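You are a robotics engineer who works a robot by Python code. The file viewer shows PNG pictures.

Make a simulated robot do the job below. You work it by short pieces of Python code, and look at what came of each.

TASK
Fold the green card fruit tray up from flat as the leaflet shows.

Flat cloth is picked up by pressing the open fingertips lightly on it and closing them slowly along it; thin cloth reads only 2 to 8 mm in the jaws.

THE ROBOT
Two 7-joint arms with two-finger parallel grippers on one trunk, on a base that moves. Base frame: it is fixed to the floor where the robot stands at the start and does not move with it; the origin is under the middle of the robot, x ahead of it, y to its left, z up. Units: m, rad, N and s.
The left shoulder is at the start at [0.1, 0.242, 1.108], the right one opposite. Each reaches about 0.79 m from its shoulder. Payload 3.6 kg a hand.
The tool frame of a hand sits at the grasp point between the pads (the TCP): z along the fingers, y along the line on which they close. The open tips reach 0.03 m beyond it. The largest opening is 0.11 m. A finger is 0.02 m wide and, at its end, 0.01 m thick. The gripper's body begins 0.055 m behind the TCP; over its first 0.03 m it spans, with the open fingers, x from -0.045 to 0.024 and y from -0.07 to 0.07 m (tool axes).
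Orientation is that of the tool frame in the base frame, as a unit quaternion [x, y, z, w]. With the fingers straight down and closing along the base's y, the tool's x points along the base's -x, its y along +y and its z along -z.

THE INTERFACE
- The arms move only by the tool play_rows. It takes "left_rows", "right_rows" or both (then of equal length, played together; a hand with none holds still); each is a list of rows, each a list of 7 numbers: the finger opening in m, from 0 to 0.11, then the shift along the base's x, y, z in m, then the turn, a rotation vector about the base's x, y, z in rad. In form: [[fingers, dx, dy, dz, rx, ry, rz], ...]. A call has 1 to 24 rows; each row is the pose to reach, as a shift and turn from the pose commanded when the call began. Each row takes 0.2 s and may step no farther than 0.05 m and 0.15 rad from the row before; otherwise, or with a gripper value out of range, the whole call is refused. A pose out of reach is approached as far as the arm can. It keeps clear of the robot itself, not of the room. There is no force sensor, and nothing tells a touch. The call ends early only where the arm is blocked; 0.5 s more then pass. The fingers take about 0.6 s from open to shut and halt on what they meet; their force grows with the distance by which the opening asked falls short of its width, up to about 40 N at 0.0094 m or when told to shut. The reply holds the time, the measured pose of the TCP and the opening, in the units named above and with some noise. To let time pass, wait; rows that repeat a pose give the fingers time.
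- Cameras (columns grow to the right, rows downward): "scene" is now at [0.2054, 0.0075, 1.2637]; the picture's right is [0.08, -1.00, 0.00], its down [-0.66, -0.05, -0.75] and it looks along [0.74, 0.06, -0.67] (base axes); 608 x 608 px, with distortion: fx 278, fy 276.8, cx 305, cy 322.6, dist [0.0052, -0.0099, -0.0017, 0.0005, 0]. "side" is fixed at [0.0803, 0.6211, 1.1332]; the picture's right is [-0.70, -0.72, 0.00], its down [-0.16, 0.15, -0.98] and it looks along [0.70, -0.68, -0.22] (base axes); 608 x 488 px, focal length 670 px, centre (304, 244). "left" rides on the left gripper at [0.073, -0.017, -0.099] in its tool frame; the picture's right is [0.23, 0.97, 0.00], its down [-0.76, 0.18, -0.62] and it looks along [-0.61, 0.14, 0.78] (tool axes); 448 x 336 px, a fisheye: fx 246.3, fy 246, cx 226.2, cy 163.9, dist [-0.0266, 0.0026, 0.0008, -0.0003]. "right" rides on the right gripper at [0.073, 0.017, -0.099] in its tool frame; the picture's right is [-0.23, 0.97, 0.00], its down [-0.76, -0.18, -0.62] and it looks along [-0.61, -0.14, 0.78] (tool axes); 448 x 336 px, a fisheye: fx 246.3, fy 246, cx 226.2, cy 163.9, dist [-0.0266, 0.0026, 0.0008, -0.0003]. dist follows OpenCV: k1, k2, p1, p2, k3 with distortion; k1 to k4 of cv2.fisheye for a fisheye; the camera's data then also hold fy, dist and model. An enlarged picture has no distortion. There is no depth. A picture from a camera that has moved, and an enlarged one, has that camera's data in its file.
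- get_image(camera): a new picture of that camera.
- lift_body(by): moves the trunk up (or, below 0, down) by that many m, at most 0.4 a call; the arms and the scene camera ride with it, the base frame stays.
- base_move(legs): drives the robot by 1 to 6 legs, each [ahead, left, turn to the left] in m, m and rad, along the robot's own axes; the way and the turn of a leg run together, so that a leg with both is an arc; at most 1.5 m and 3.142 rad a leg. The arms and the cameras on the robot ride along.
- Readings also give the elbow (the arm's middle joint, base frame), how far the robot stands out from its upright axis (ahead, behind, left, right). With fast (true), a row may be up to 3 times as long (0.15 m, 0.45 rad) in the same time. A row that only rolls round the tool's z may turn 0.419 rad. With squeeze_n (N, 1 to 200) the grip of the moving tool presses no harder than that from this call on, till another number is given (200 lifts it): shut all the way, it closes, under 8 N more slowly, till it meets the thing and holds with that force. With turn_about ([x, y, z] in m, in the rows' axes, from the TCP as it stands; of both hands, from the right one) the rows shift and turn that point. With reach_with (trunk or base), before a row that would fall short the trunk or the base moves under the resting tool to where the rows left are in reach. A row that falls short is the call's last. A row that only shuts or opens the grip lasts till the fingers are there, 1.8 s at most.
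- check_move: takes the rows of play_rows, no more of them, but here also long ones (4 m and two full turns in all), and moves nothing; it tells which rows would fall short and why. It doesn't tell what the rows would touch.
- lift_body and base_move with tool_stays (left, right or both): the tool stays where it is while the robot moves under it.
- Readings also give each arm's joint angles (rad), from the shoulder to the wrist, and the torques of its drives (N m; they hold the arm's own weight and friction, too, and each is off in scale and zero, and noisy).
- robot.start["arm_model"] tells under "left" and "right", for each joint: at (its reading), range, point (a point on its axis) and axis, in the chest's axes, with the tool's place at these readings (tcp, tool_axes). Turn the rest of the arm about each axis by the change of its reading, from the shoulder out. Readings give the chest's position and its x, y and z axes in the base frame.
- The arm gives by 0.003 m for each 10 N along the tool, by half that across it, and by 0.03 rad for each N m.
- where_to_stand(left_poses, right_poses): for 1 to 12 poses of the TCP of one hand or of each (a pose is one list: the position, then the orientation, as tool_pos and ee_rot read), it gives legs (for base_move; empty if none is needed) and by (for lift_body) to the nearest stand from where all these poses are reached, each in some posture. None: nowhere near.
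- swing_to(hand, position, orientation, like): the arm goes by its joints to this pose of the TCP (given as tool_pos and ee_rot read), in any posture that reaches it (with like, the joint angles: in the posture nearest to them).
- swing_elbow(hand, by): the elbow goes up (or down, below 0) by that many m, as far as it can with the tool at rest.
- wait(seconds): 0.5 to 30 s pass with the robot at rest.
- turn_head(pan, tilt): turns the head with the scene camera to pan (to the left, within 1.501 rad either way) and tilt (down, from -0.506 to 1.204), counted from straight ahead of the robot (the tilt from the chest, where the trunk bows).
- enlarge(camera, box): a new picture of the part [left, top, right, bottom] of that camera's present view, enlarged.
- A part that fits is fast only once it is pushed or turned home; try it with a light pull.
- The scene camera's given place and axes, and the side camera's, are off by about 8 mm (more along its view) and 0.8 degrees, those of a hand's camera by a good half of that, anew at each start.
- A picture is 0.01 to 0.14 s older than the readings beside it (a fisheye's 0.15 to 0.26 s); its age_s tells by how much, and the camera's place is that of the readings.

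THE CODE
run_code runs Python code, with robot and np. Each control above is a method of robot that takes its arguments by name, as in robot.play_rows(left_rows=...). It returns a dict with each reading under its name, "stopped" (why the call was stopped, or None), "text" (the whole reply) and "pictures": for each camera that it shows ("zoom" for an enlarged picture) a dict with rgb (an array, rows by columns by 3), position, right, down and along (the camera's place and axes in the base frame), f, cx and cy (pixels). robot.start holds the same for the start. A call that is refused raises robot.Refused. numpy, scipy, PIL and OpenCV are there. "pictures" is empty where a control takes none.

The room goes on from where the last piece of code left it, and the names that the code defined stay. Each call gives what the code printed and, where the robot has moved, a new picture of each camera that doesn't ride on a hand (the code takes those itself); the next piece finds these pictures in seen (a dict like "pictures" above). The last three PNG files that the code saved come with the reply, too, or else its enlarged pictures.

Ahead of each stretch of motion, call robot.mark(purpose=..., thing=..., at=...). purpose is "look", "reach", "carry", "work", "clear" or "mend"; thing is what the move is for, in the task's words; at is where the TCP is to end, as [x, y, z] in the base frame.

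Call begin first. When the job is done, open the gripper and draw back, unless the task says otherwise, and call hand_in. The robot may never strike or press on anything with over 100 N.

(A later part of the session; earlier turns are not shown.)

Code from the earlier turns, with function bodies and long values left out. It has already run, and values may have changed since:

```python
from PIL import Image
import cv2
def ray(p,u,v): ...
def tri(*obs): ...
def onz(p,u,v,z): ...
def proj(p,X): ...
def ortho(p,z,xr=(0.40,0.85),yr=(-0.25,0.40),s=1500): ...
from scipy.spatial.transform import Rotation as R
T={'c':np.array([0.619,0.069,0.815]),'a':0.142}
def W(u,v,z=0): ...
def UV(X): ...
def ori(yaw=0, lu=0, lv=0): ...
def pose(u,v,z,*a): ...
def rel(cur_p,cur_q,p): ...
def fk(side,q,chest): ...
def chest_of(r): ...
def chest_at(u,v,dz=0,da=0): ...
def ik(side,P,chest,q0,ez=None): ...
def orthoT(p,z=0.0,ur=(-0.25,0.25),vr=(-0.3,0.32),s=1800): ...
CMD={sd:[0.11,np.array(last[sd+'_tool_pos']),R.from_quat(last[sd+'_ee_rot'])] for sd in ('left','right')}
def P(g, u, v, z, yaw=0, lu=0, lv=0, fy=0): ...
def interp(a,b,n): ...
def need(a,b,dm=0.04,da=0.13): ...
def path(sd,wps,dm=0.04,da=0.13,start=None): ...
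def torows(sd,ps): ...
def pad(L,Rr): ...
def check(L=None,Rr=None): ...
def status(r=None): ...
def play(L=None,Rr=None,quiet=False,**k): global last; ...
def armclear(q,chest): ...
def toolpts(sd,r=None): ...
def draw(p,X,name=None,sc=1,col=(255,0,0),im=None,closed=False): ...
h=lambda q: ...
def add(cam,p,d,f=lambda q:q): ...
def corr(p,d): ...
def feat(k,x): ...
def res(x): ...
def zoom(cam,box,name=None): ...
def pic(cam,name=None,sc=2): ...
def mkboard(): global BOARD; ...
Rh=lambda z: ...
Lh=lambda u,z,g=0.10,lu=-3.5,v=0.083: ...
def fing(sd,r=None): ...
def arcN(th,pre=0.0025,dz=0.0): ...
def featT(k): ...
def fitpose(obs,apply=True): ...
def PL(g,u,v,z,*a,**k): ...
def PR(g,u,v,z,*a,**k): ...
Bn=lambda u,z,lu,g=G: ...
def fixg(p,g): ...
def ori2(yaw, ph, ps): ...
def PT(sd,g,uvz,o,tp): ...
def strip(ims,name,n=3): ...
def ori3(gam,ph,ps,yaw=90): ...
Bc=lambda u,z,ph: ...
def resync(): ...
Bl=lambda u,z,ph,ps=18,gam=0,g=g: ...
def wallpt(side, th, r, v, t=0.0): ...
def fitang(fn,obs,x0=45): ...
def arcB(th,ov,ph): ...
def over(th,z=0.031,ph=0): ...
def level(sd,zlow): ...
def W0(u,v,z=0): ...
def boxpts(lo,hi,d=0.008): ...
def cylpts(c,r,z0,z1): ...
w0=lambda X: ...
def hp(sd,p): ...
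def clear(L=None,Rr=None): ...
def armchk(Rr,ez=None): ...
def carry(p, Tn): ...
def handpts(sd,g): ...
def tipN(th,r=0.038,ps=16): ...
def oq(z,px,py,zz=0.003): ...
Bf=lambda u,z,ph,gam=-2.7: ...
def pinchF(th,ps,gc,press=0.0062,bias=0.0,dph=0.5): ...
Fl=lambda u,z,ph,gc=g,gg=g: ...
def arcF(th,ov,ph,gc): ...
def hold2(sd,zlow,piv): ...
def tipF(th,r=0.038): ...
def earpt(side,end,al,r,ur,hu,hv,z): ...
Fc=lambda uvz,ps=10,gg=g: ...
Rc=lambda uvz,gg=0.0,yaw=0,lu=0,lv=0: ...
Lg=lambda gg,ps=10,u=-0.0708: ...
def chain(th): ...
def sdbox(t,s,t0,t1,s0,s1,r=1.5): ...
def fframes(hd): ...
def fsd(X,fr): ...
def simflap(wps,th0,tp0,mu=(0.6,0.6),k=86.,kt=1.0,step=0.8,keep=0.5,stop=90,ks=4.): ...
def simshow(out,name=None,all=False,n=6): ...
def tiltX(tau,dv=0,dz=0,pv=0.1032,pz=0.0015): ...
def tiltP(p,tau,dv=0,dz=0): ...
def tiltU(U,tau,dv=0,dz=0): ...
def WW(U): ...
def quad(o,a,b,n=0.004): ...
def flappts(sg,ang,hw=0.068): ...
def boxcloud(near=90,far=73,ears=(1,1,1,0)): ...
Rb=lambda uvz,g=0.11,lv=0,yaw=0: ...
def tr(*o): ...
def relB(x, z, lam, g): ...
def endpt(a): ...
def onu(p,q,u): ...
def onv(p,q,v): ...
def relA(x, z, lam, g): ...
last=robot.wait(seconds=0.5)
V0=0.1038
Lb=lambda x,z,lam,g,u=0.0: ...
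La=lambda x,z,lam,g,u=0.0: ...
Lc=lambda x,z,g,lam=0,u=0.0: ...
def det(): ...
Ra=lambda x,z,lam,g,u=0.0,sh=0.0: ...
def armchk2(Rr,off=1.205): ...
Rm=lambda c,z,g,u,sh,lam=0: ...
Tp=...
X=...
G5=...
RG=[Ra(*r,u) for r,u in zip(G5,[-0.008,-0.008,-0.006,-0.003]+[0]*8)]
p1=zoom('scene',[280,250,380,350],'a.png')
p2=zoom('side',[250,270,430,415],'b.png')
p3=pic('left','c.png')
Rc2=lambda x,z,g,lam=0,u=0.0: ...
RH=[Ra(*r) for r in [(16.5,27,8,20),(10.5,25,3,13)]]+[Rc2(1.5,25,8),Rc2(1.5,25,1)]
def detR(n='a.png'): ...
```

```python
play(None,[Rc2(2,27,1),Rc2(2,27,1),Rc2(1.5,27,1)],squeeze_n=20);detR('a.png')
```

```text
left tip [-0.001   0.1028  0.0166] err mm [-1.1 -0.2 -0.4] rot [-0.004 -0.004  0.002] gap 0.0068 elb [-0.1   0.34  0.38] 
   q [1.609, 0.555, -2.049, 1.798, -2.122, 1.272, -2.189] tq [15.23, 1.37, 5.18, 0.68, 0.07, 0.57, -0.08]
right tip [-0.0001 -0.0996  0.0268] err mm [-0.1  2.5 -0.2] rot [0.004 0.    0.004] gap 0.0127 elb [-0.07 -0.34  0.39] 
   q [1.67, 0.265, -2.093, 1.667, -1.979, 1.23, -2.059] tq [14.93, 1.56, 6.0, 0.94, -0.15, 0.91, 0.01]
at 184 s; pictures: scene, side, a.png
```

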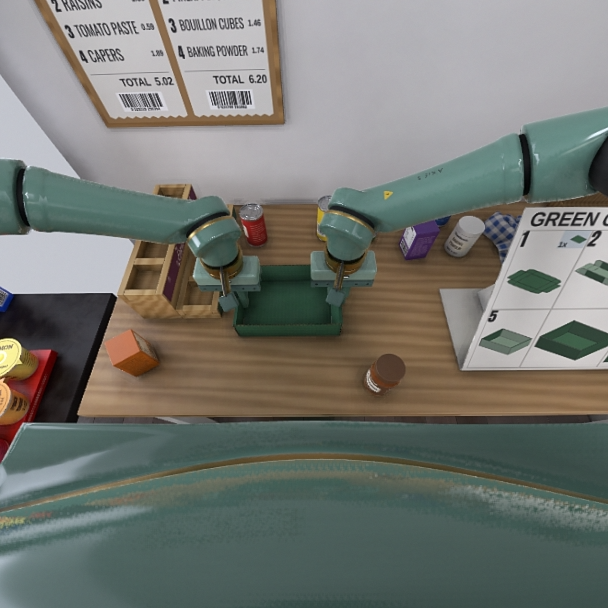

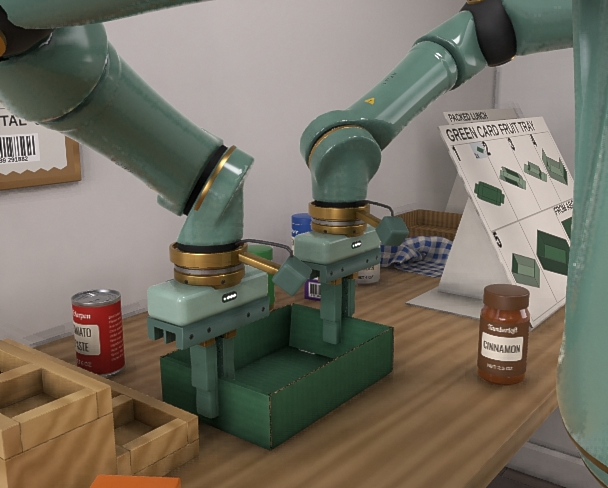

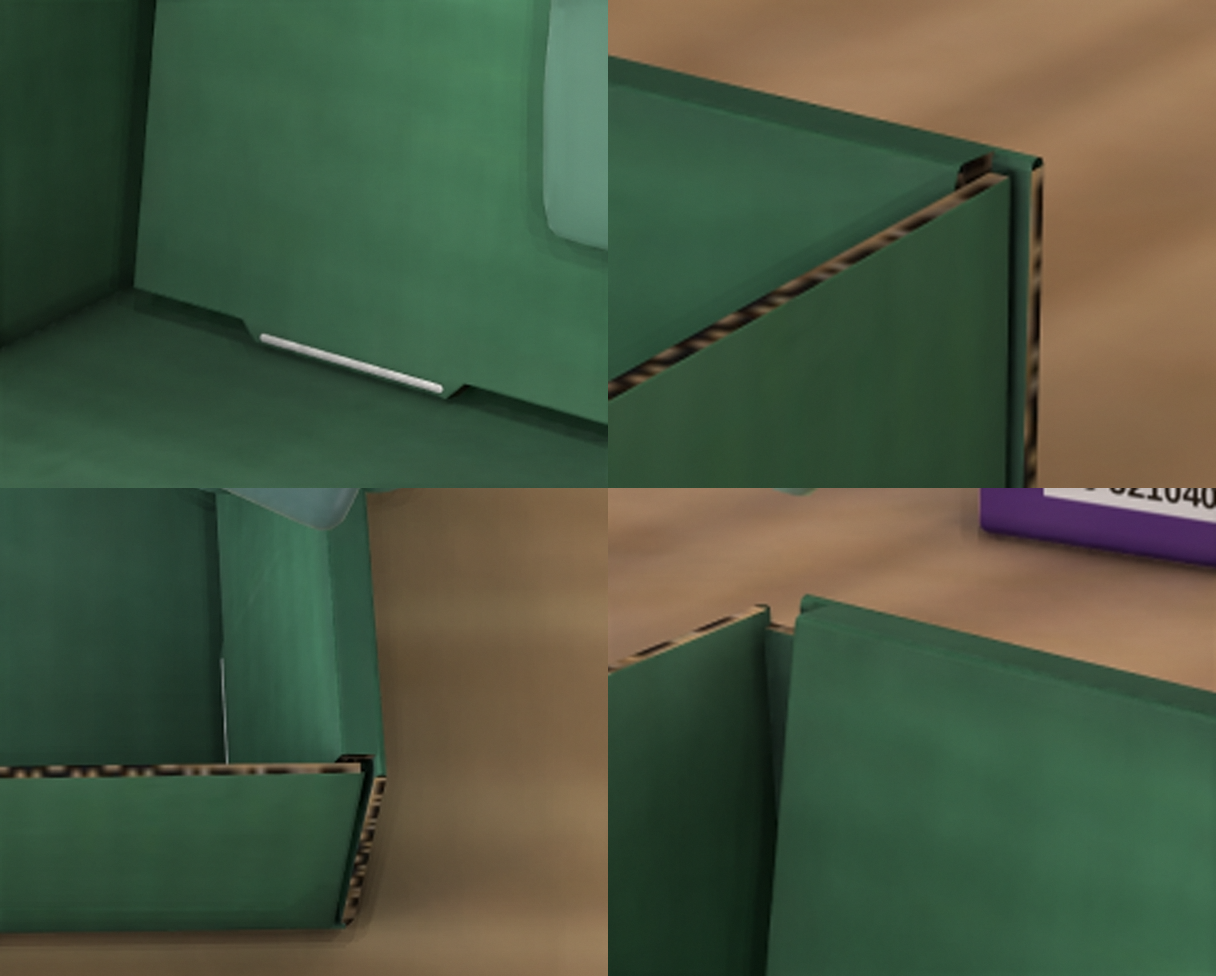

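```python
robot.mark(purpose='mend',thing='right inner wall of the tray (tabs stuck short of the slots)',at=[float(x) for x in Rc2(1.5,12,1)[1]])
play(None,[Rc2(4,25,19),Rc2(6.5,18,23),Rc2(7,12,23)],quiet=True,squeeze_n=25)
play(None,[Rc2(5.5,12,17),Rc2(4,12.5,12),Rc2(2.5,13,8),Rc2(1.5,13,2),Rc2(1.5,13,2)])
detR('a.png')
```

```text
left tip [-0.0025  0.1056  0.0173] err mm [-2.6  2.4  0.3] rot [ 0.002 -0.004  0.006] gap 0.0067 elb [-0.1   0.34  0.38] 
   q [1.613, 0.555, -2.053, 1.796, -2.124, 1.278, -2.187] tq [15.15, -0.96, 6.58, 1.71, 0.2, -0.26, -0.06]
right tip [ 0.0002 -0.1032  0.0124] err mm [ 0.4 -0.6 -0.6] rot [-0.008  0.003  0.006] gap 0.0059 elb [-0.07 -0.34  0.38] 
   q [1.644, 0.248, -2.108, 1.634, -1.988, 1.22, -2.063] tq [14.56, -0.58, 7.31, 1.09, -0.1, -0.03, -0.07]
at 187 s; pictures: scene, side, a.png
```

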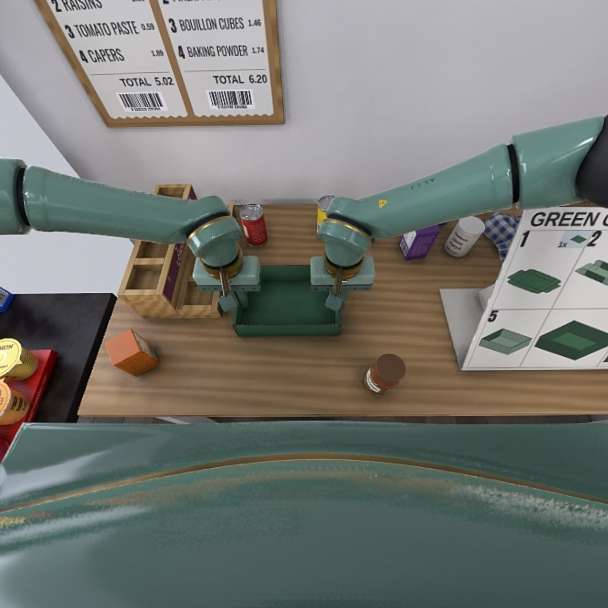

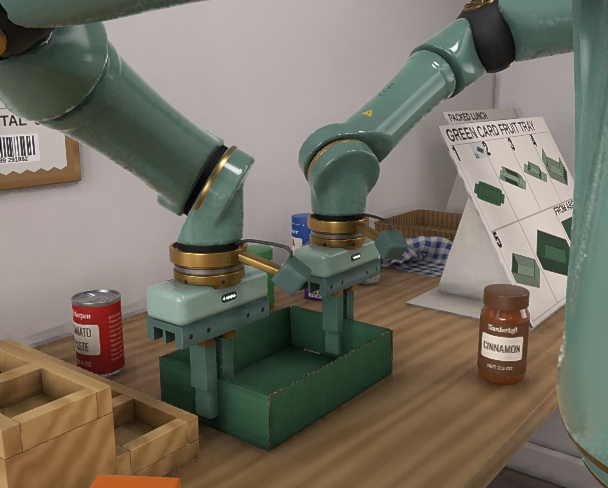

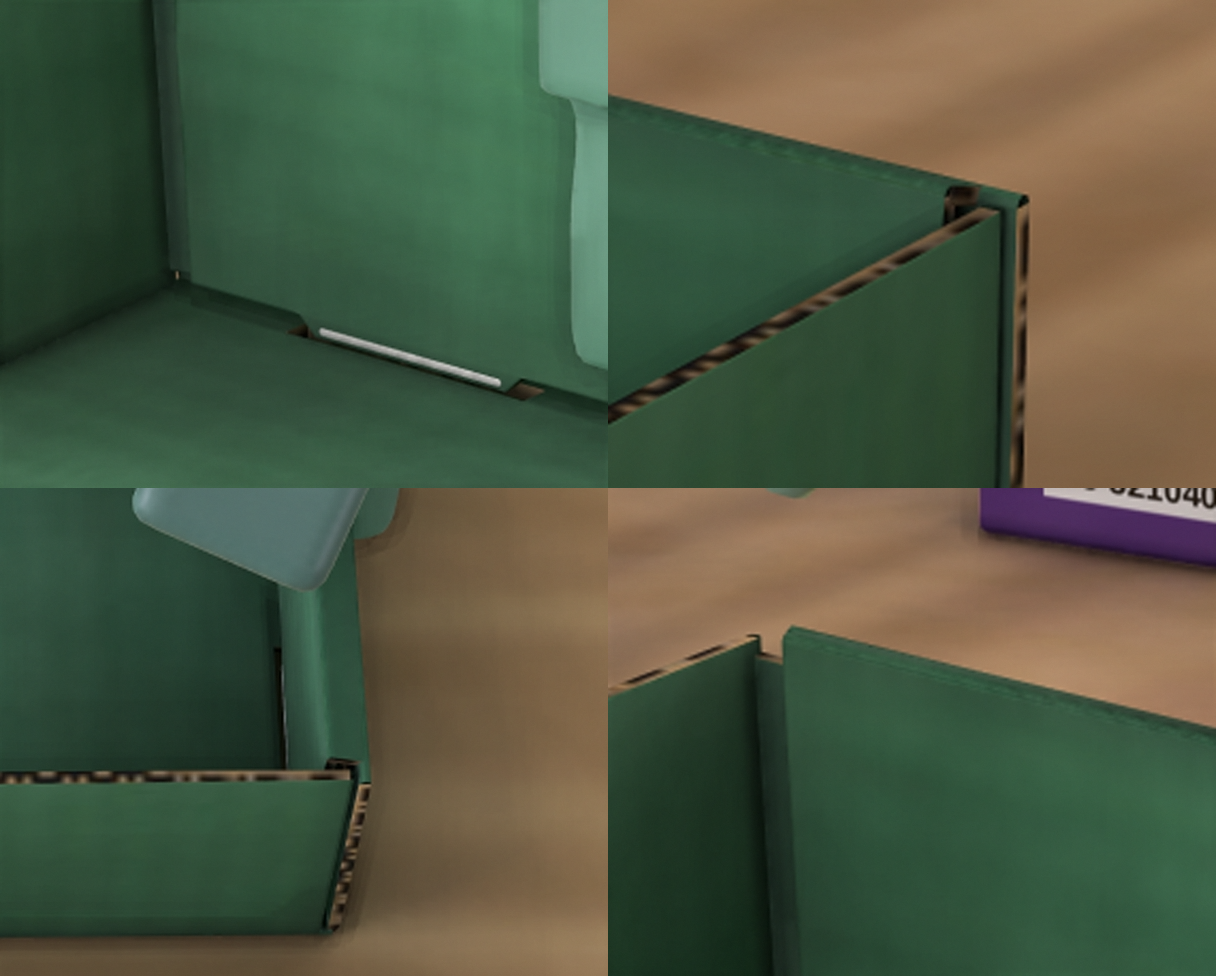

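```python
robot.mark(purpose='work',thing='right inner wall of the tray (press tabs into the slots)',at=[float(x) for x in Rc2(1.5,3.5,2)[1]])
play(None,[Rc2(1.5,10,2),Rc2(1.5,6.5,2),Rc2(1.5,3.5,2)],squeeze_n=9)
detR('a.png')
```

```text
left tip [-0.0027  0.1057  0.0173] err mm [-2.8  2.5  0.3] rot [ 0.004 -0.004  0.006] gap 0.0068 elb [-0.1   0.34  0.38] 
   q [1.611, 0.553, -2.053, 1.796, -2.122, 1.278, -2.187] tq [14.99, -1.35, 6.56, 2.19, 0.2, -0.33, -0.01]
right tip [ 0.0008 -0.1021  0.0077] err mm [0.7 0.5 4.2] rot [-0.01  -0.003  0.008] gap 0.0065 elb [-0.07 -0.34  0.38] 
   q [1.635, 0.243, -2.112, 1.623, -1.993, 1.213, -2.061] tq [9.04, -0.68, 4.73, 1.7, 0.02, -0.57, -0.05]
at 188 s; pictures: scene, side, a.png
```

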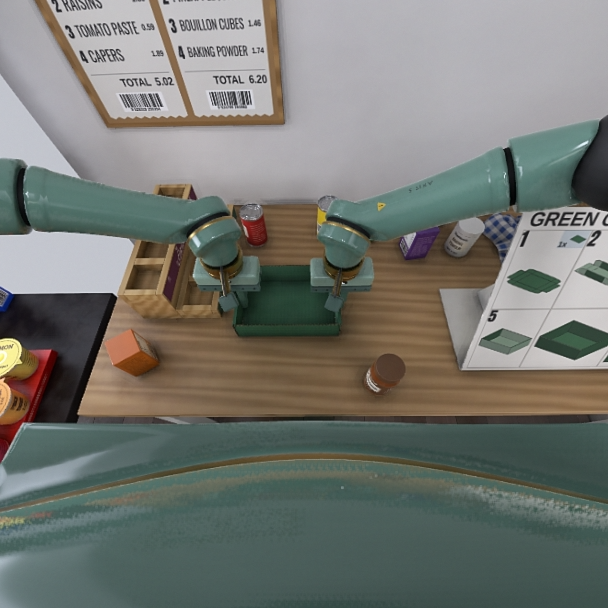

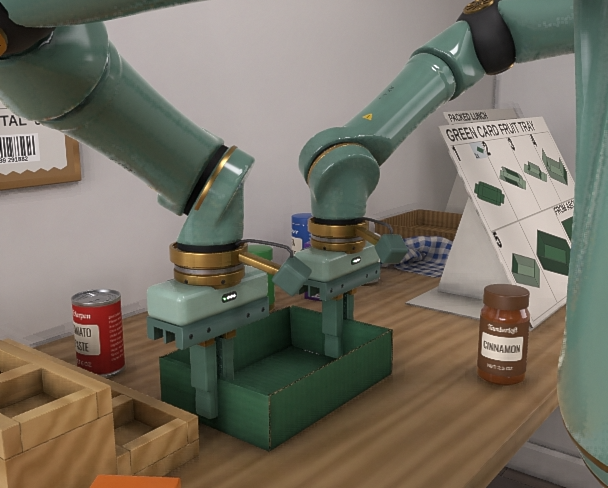

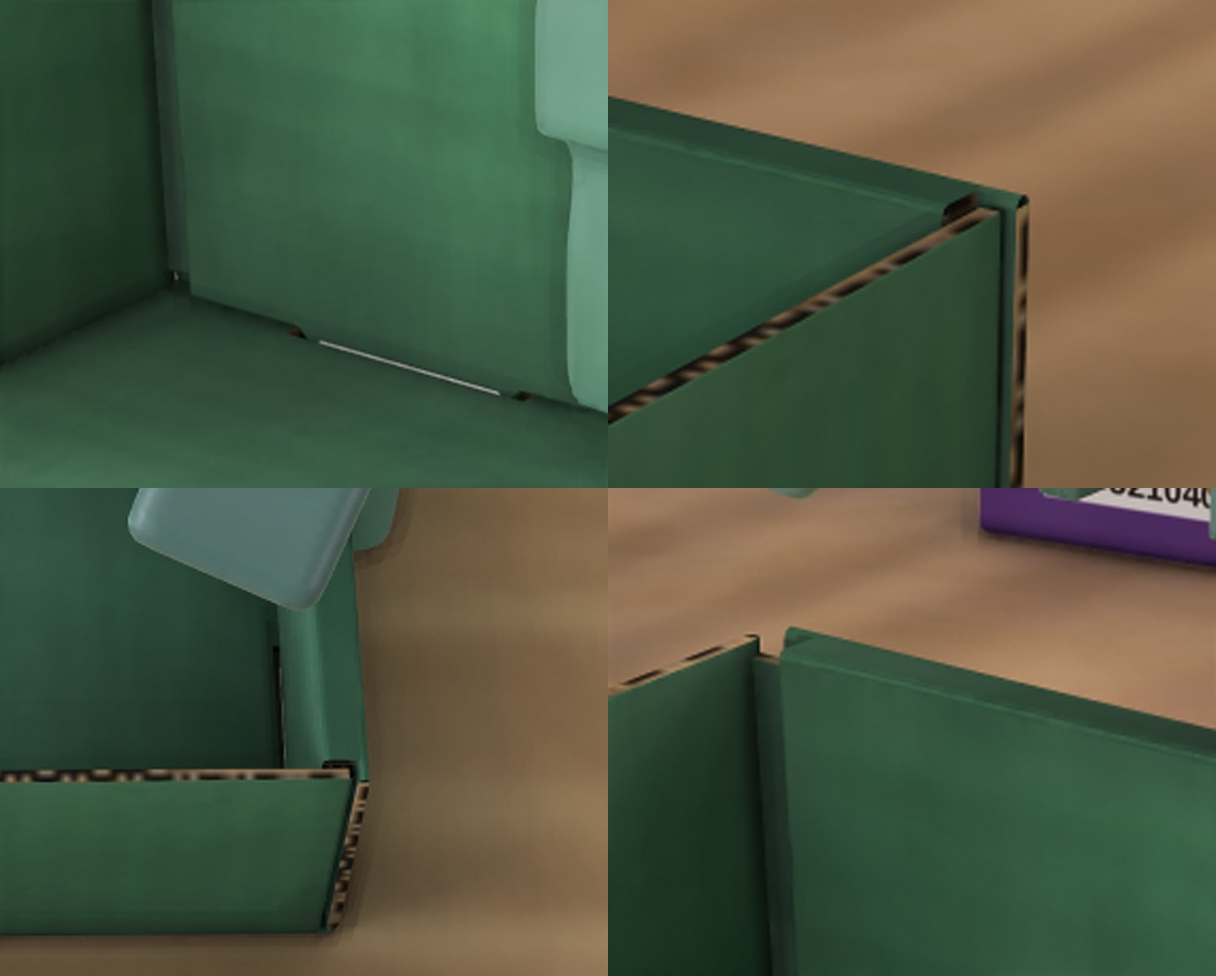

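```python
robot.mark(purpose='clear',thing='green card fruit tray',at=[float(x) for x in CMD['right'][1]+[0,0,0.1]])
l=fixg(CMD['left'],0.026);r=Rc2(1.5,7.5,26)
play([l,l],[r,r],squeeze_n=200)
last=robot.wait(seconds=1.0);status()
detR('a.png')
a=zoom('right',[385,40,448,180]);b=zoom('side',[250,375,295,411]);c=zoom('scene',[225,305,258,338]);d=zoom('side',[152,342,192,374])
strip([a['rgb'],b['rgb'],c['rgb'][60:],d['rgb']],'b.png',2)
```

```text
left tip [-0.0019  0.1056  0.0175] err mm [-2.   2.4  0.5] rot [ 0.004 -0.002  0.004] gap 0.0267 elb [-0.1   0.34  0.38] 
   q [1.613, 0.553, -2.053, 1.794, -2.122, 1.278, -2.189] tq [14.8, -0.56, 5.92, 1.01, 0.02, 0.04, -0.02]
right tip [-0.0009 -0.1027  0.0075] err mm [-0.9 -0.1  0. ] rot [-0.01  -0.001  0.008] gap 0.0264 elb [-0.06 -0.34  0.38] 
   q [1.634, 0.243, -2.114, 1.627, -1.997, 1.211, -2.056] tq [14.51, 0.67, 7.1, 1.36, -0.04, 0.19, -0.07]
left tip [-0.0019  0.1056  0.0174] err mm [-2.   2.4  0.4] rot [ 0.004 -0.002  0.004] gap 0.0267 elb [-0.1   0.34  0.38] 
   q [1.613, 0.553, -2.053, 1.794, -2.122, 1.278, -2.189] tq [15.29, -0.17, 5.98, 1.14, 0.03, 0.06, -0.02]
right tip [-0.0007 -0.1028  0.0076] err mm [-0.7 -0.2  0.1] rot [-0.01  -0.001  0.008] gap 0.0264 elb [-0.07 -0.34  0.38] 
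   q [1.634, 0.243, -2.114, 1.627, -1.997, 1.211, -2.056] tq [14.69, 0.07, 7.12, 1.3, -0.06, 0.24, -0.14]
at 190 s; pictures: scene, side, a.png, b.png
```

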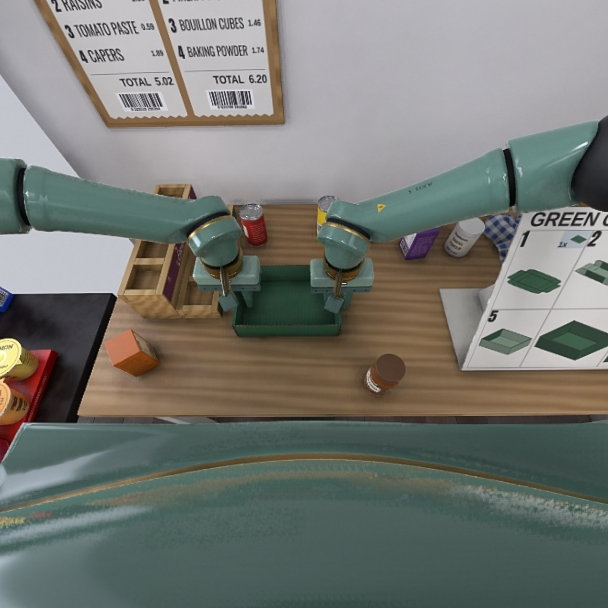

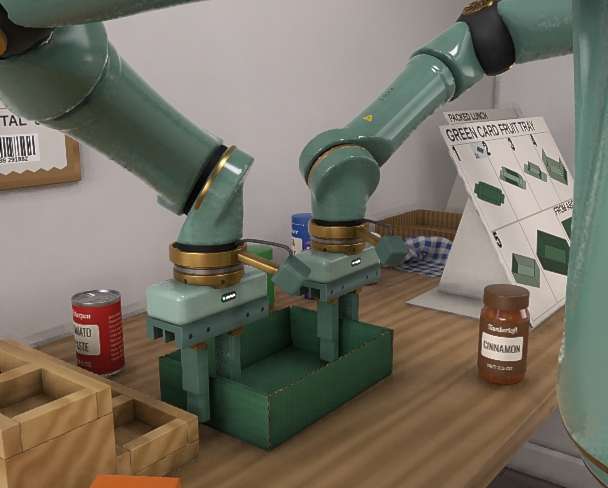

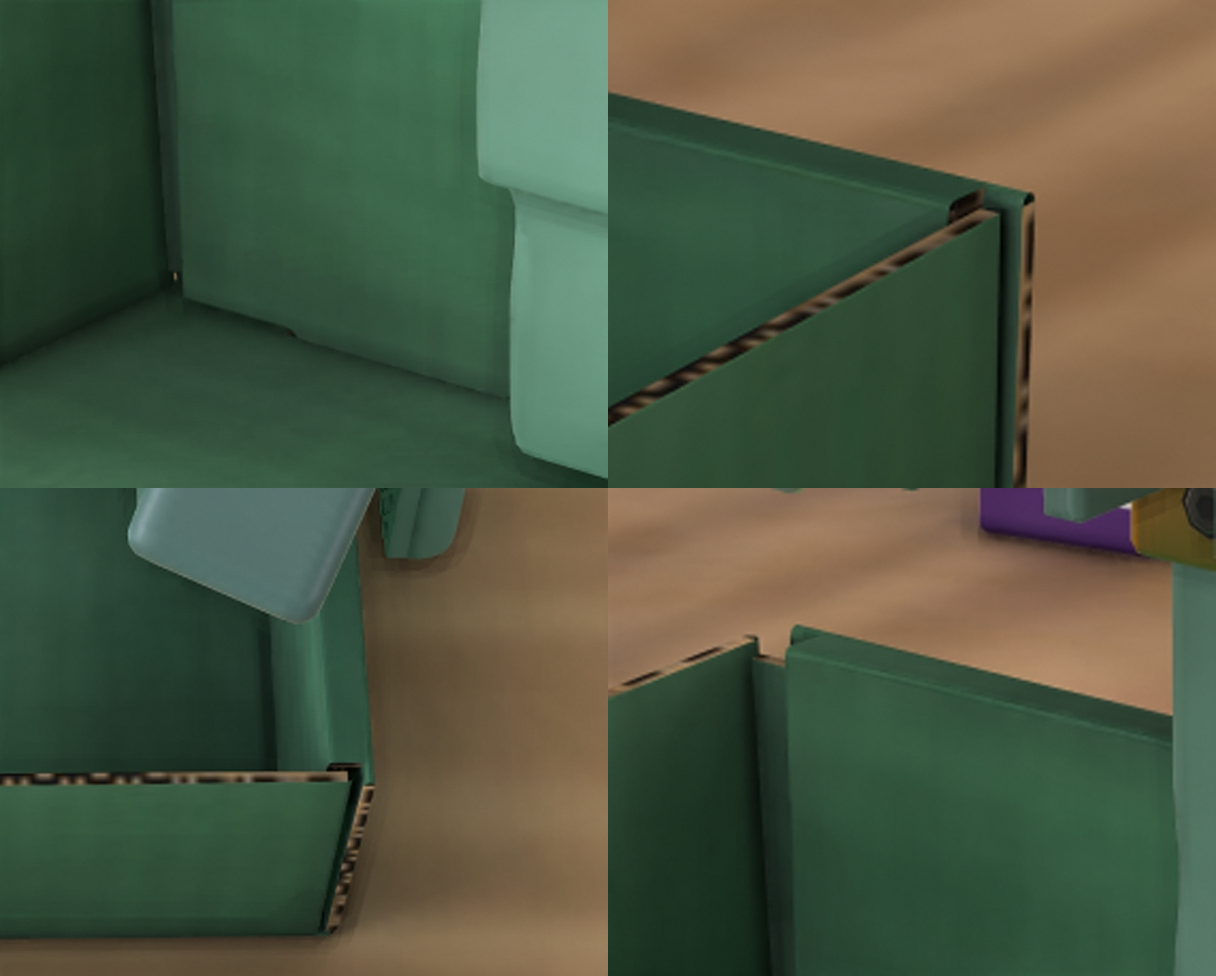

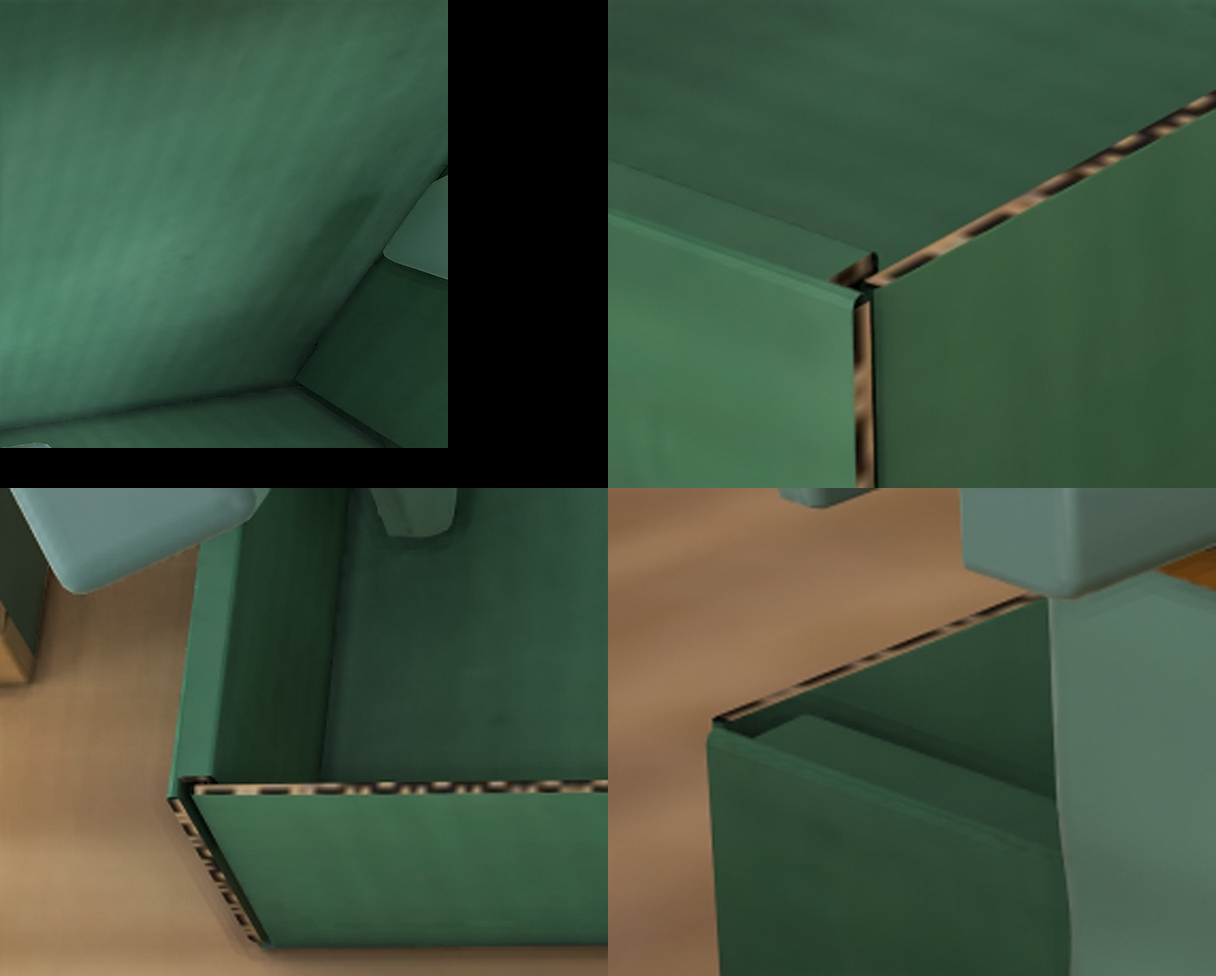

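```python
l=CMD['left'];r=CMD['right']
LU=path('left',[[0.026,l[1]+[0,0,0.06],l[2],2],[0.06,l[1]+W(0,0.03,0.15)-W(0,0,0),l[2],3]])
RU=path('right',[[0.026,r[1]+[0,0,0.07],r[2],2],[0.06,r[1]+W(0,-0.04,0.16)-W(0,0,0),r[2],3]])
clear(LU,RU);armchk2(RU);check(LU,RU)
robot.mark(purpose='clear',thing='green card fruit tray',at=[float(x) for x in RU[-1][1]])
play(LU,RU)
last=robot.wait(seconds=3.0)
p1=zoom('scene',[222,250,358,350],'a.png')
p2=zoom('side',[145,280,410,460],'b.png')
p3=zoom('scene',[455,200,608,380],'c.png')
```

```text
clear: {'l-rack': (0.019, 0)}
forearm to leaflet [0.119 0.138 0.151 0.166 0.183]
check: every row is in reach
left tip [-0.002   0.1334  0.1679] err mm [-2.   0.3  0.9] rot [0.    0.    0.004] gap 0.0594 elb [-0.13  0.38  0.47] 
   q [1.953, 0.714, -1.981, 1.979, -1.916, 1.529, -2.379] tq [14.87, -1.13, 6.05, -0.54, 0.12, 0.14, -0.05]
right tip [-0.0013 -0.1429  0.1663] err mm [-1.4 -0.5 -1.2] rot [-0.004 -0.004  0.006] gap 0.0598 elb [-0.09 -0.4   0.49] 
   q [1.986, 0.454, -2.018, 1.89, -1.808, 1.424, -2.21] tq [13.56, 0.09, 7.42, -0.18, 0.03, 0.3, -0.15]
at 195 s; pictures: scene, side, a.png, b.png, c.png
```

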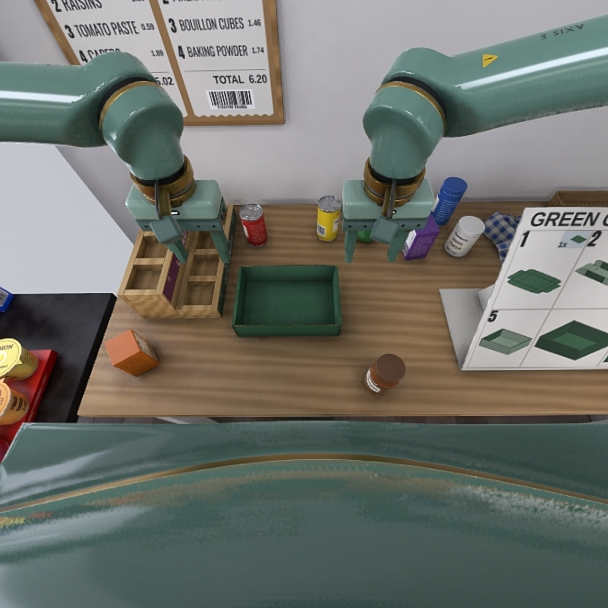

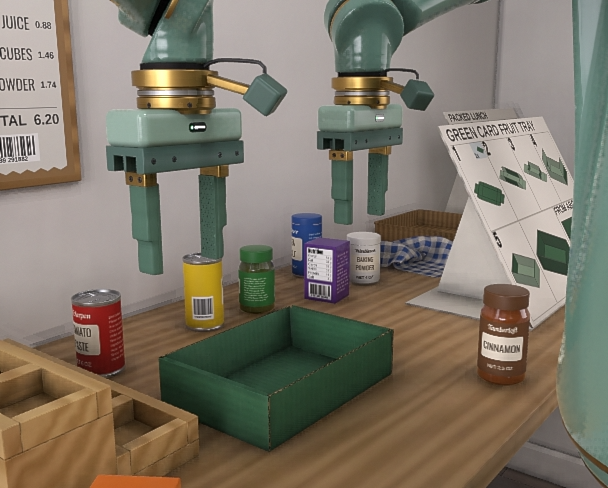

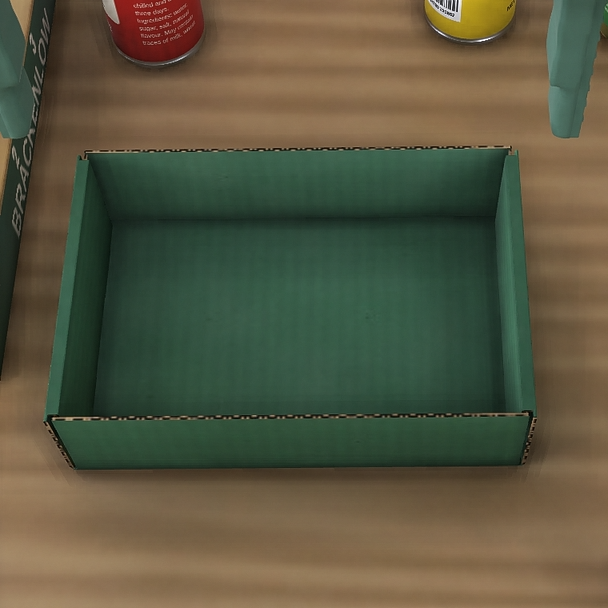

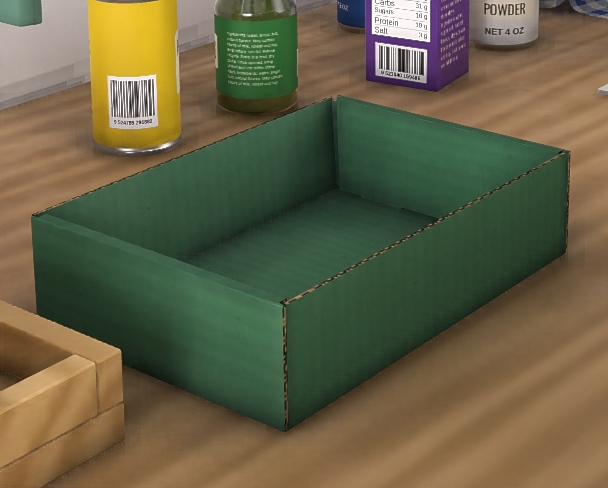

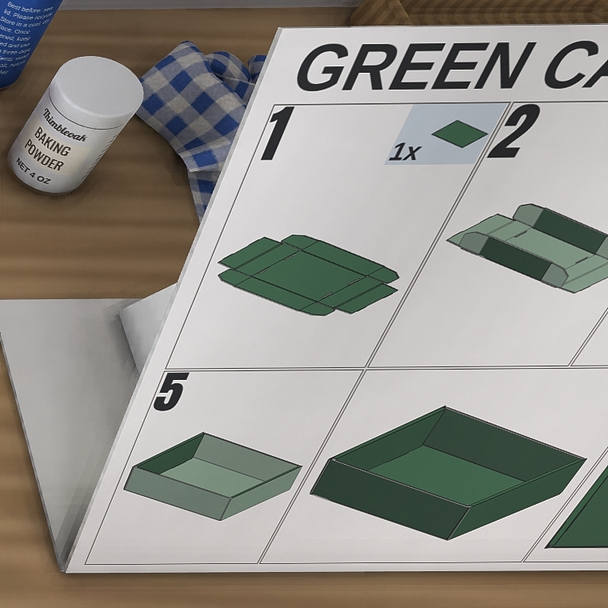

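```python
print('near L top',tr((p1,51,417),(p2,286,303)),'bot',tr((p1,76,468),(p2,287,429)))
print('near R top',tr((p1,529,413),(p2,565,152)),'bot',tr((p1,521,464),(p2,564,253)))
print('far L top',tr((p1,85,152),(p2,35,215)),'far R top',tr((p1,512,147),(p2,332,97)))
ims=[]
for cam,sg in (('right',1),('left',-1)):
    p=pic(cam)
    for u in (-0.037,0.037):
        q=proj(p,WW([[u,sg*0.1,0.003]]))[0];print(cam,u,np.round(q))
for sg in (1,-1):
    for u in (-0.037,0.037):
        cam='scene' if sg==1 else 'side'
        p=pic(cam);q=proj(p,WW([[u,sg*0.1,0.003]]))[0];w=14 if cam=='scene' else 25
        ims.append(zoom(cam,[int(q[0]-w),int(q[1]-w*.8),int(q[0]+w),int(q[1]+w*.8)])['rgb'])
strip(ims,'a.png',2)
pl=pic('left','b.png');pr=pic('right','c.png')
```

```text
near L top (array([-0.0712,  0.1027,  0.0541]), np.float64(0.0005)) bot (array([-0.0722,  0.1037,  0.0025]), np.float64(0.0001))
near R top (array([-0.0697, -0.1025,  0.0542]), np.float64(0.0005)) bot (array([-0.0703, -0.1039,  0.0019]), np.float64(0.0002))
far L top (array([0.0708, 0.1033, 0.0536]), np.float64(0.0004)) far R top (array([ 0.073 , -0.1018,  0.0532]), np.float64(0.0002))
right -0.037 [402.  18.]
right 0.037 [401.  68.]
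left -0.037 [61. 15.]
left 0.037 [61. 65.]
at 195 s; pictures: a.png, b.png, c.png
```

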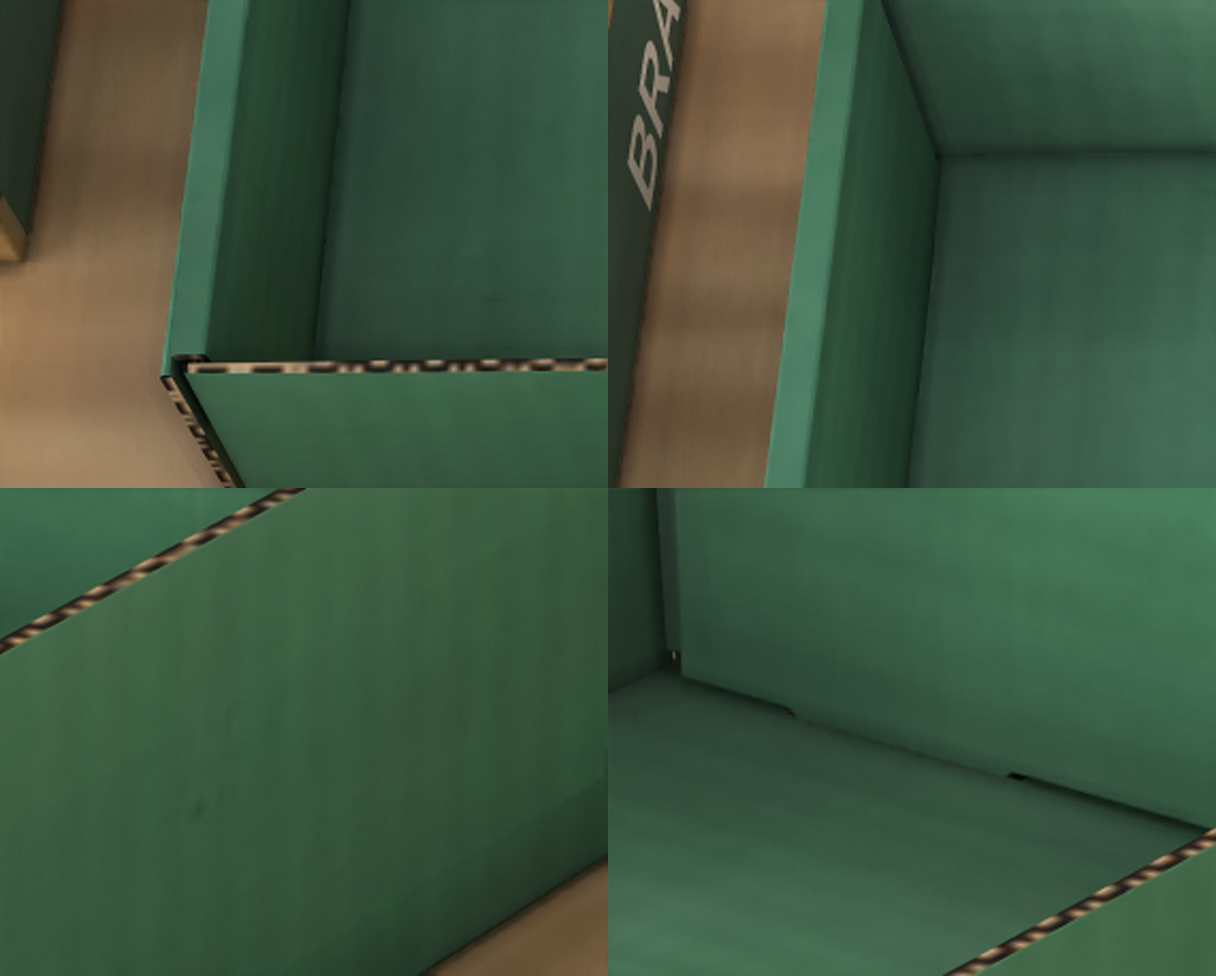

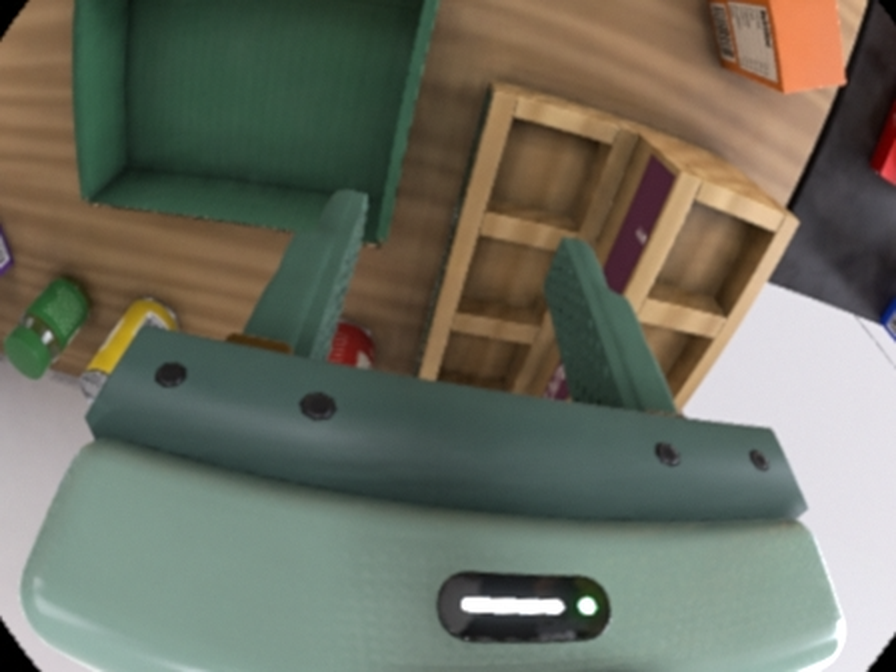

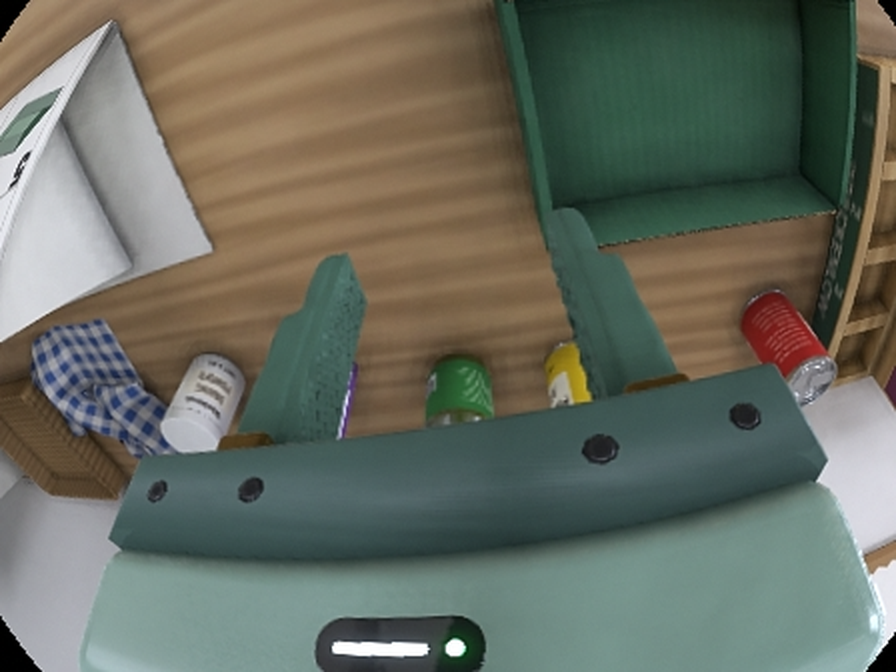

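```python
a=zoom('right',[360,0,445,90]);b=zoom('left',[20,0,105,90])
Image.fromarray(np.hstack([cv2.resize(x['rgb'],(700,700),interpolation=cv2.INTER_CUBIC) for x in (a,b)])).save('a.png')
```

```text
at 195 s; pictures: a.png
```

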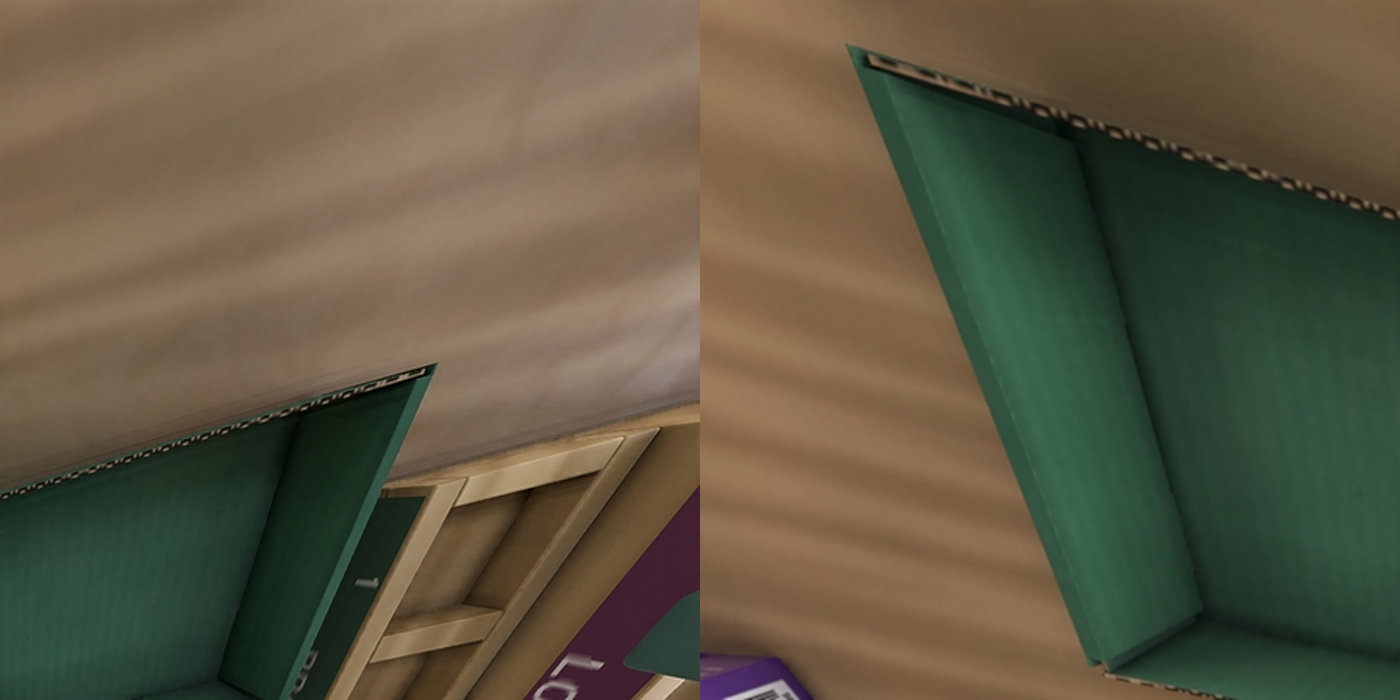

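Request:
hand_in()

```text
Handed in.
```

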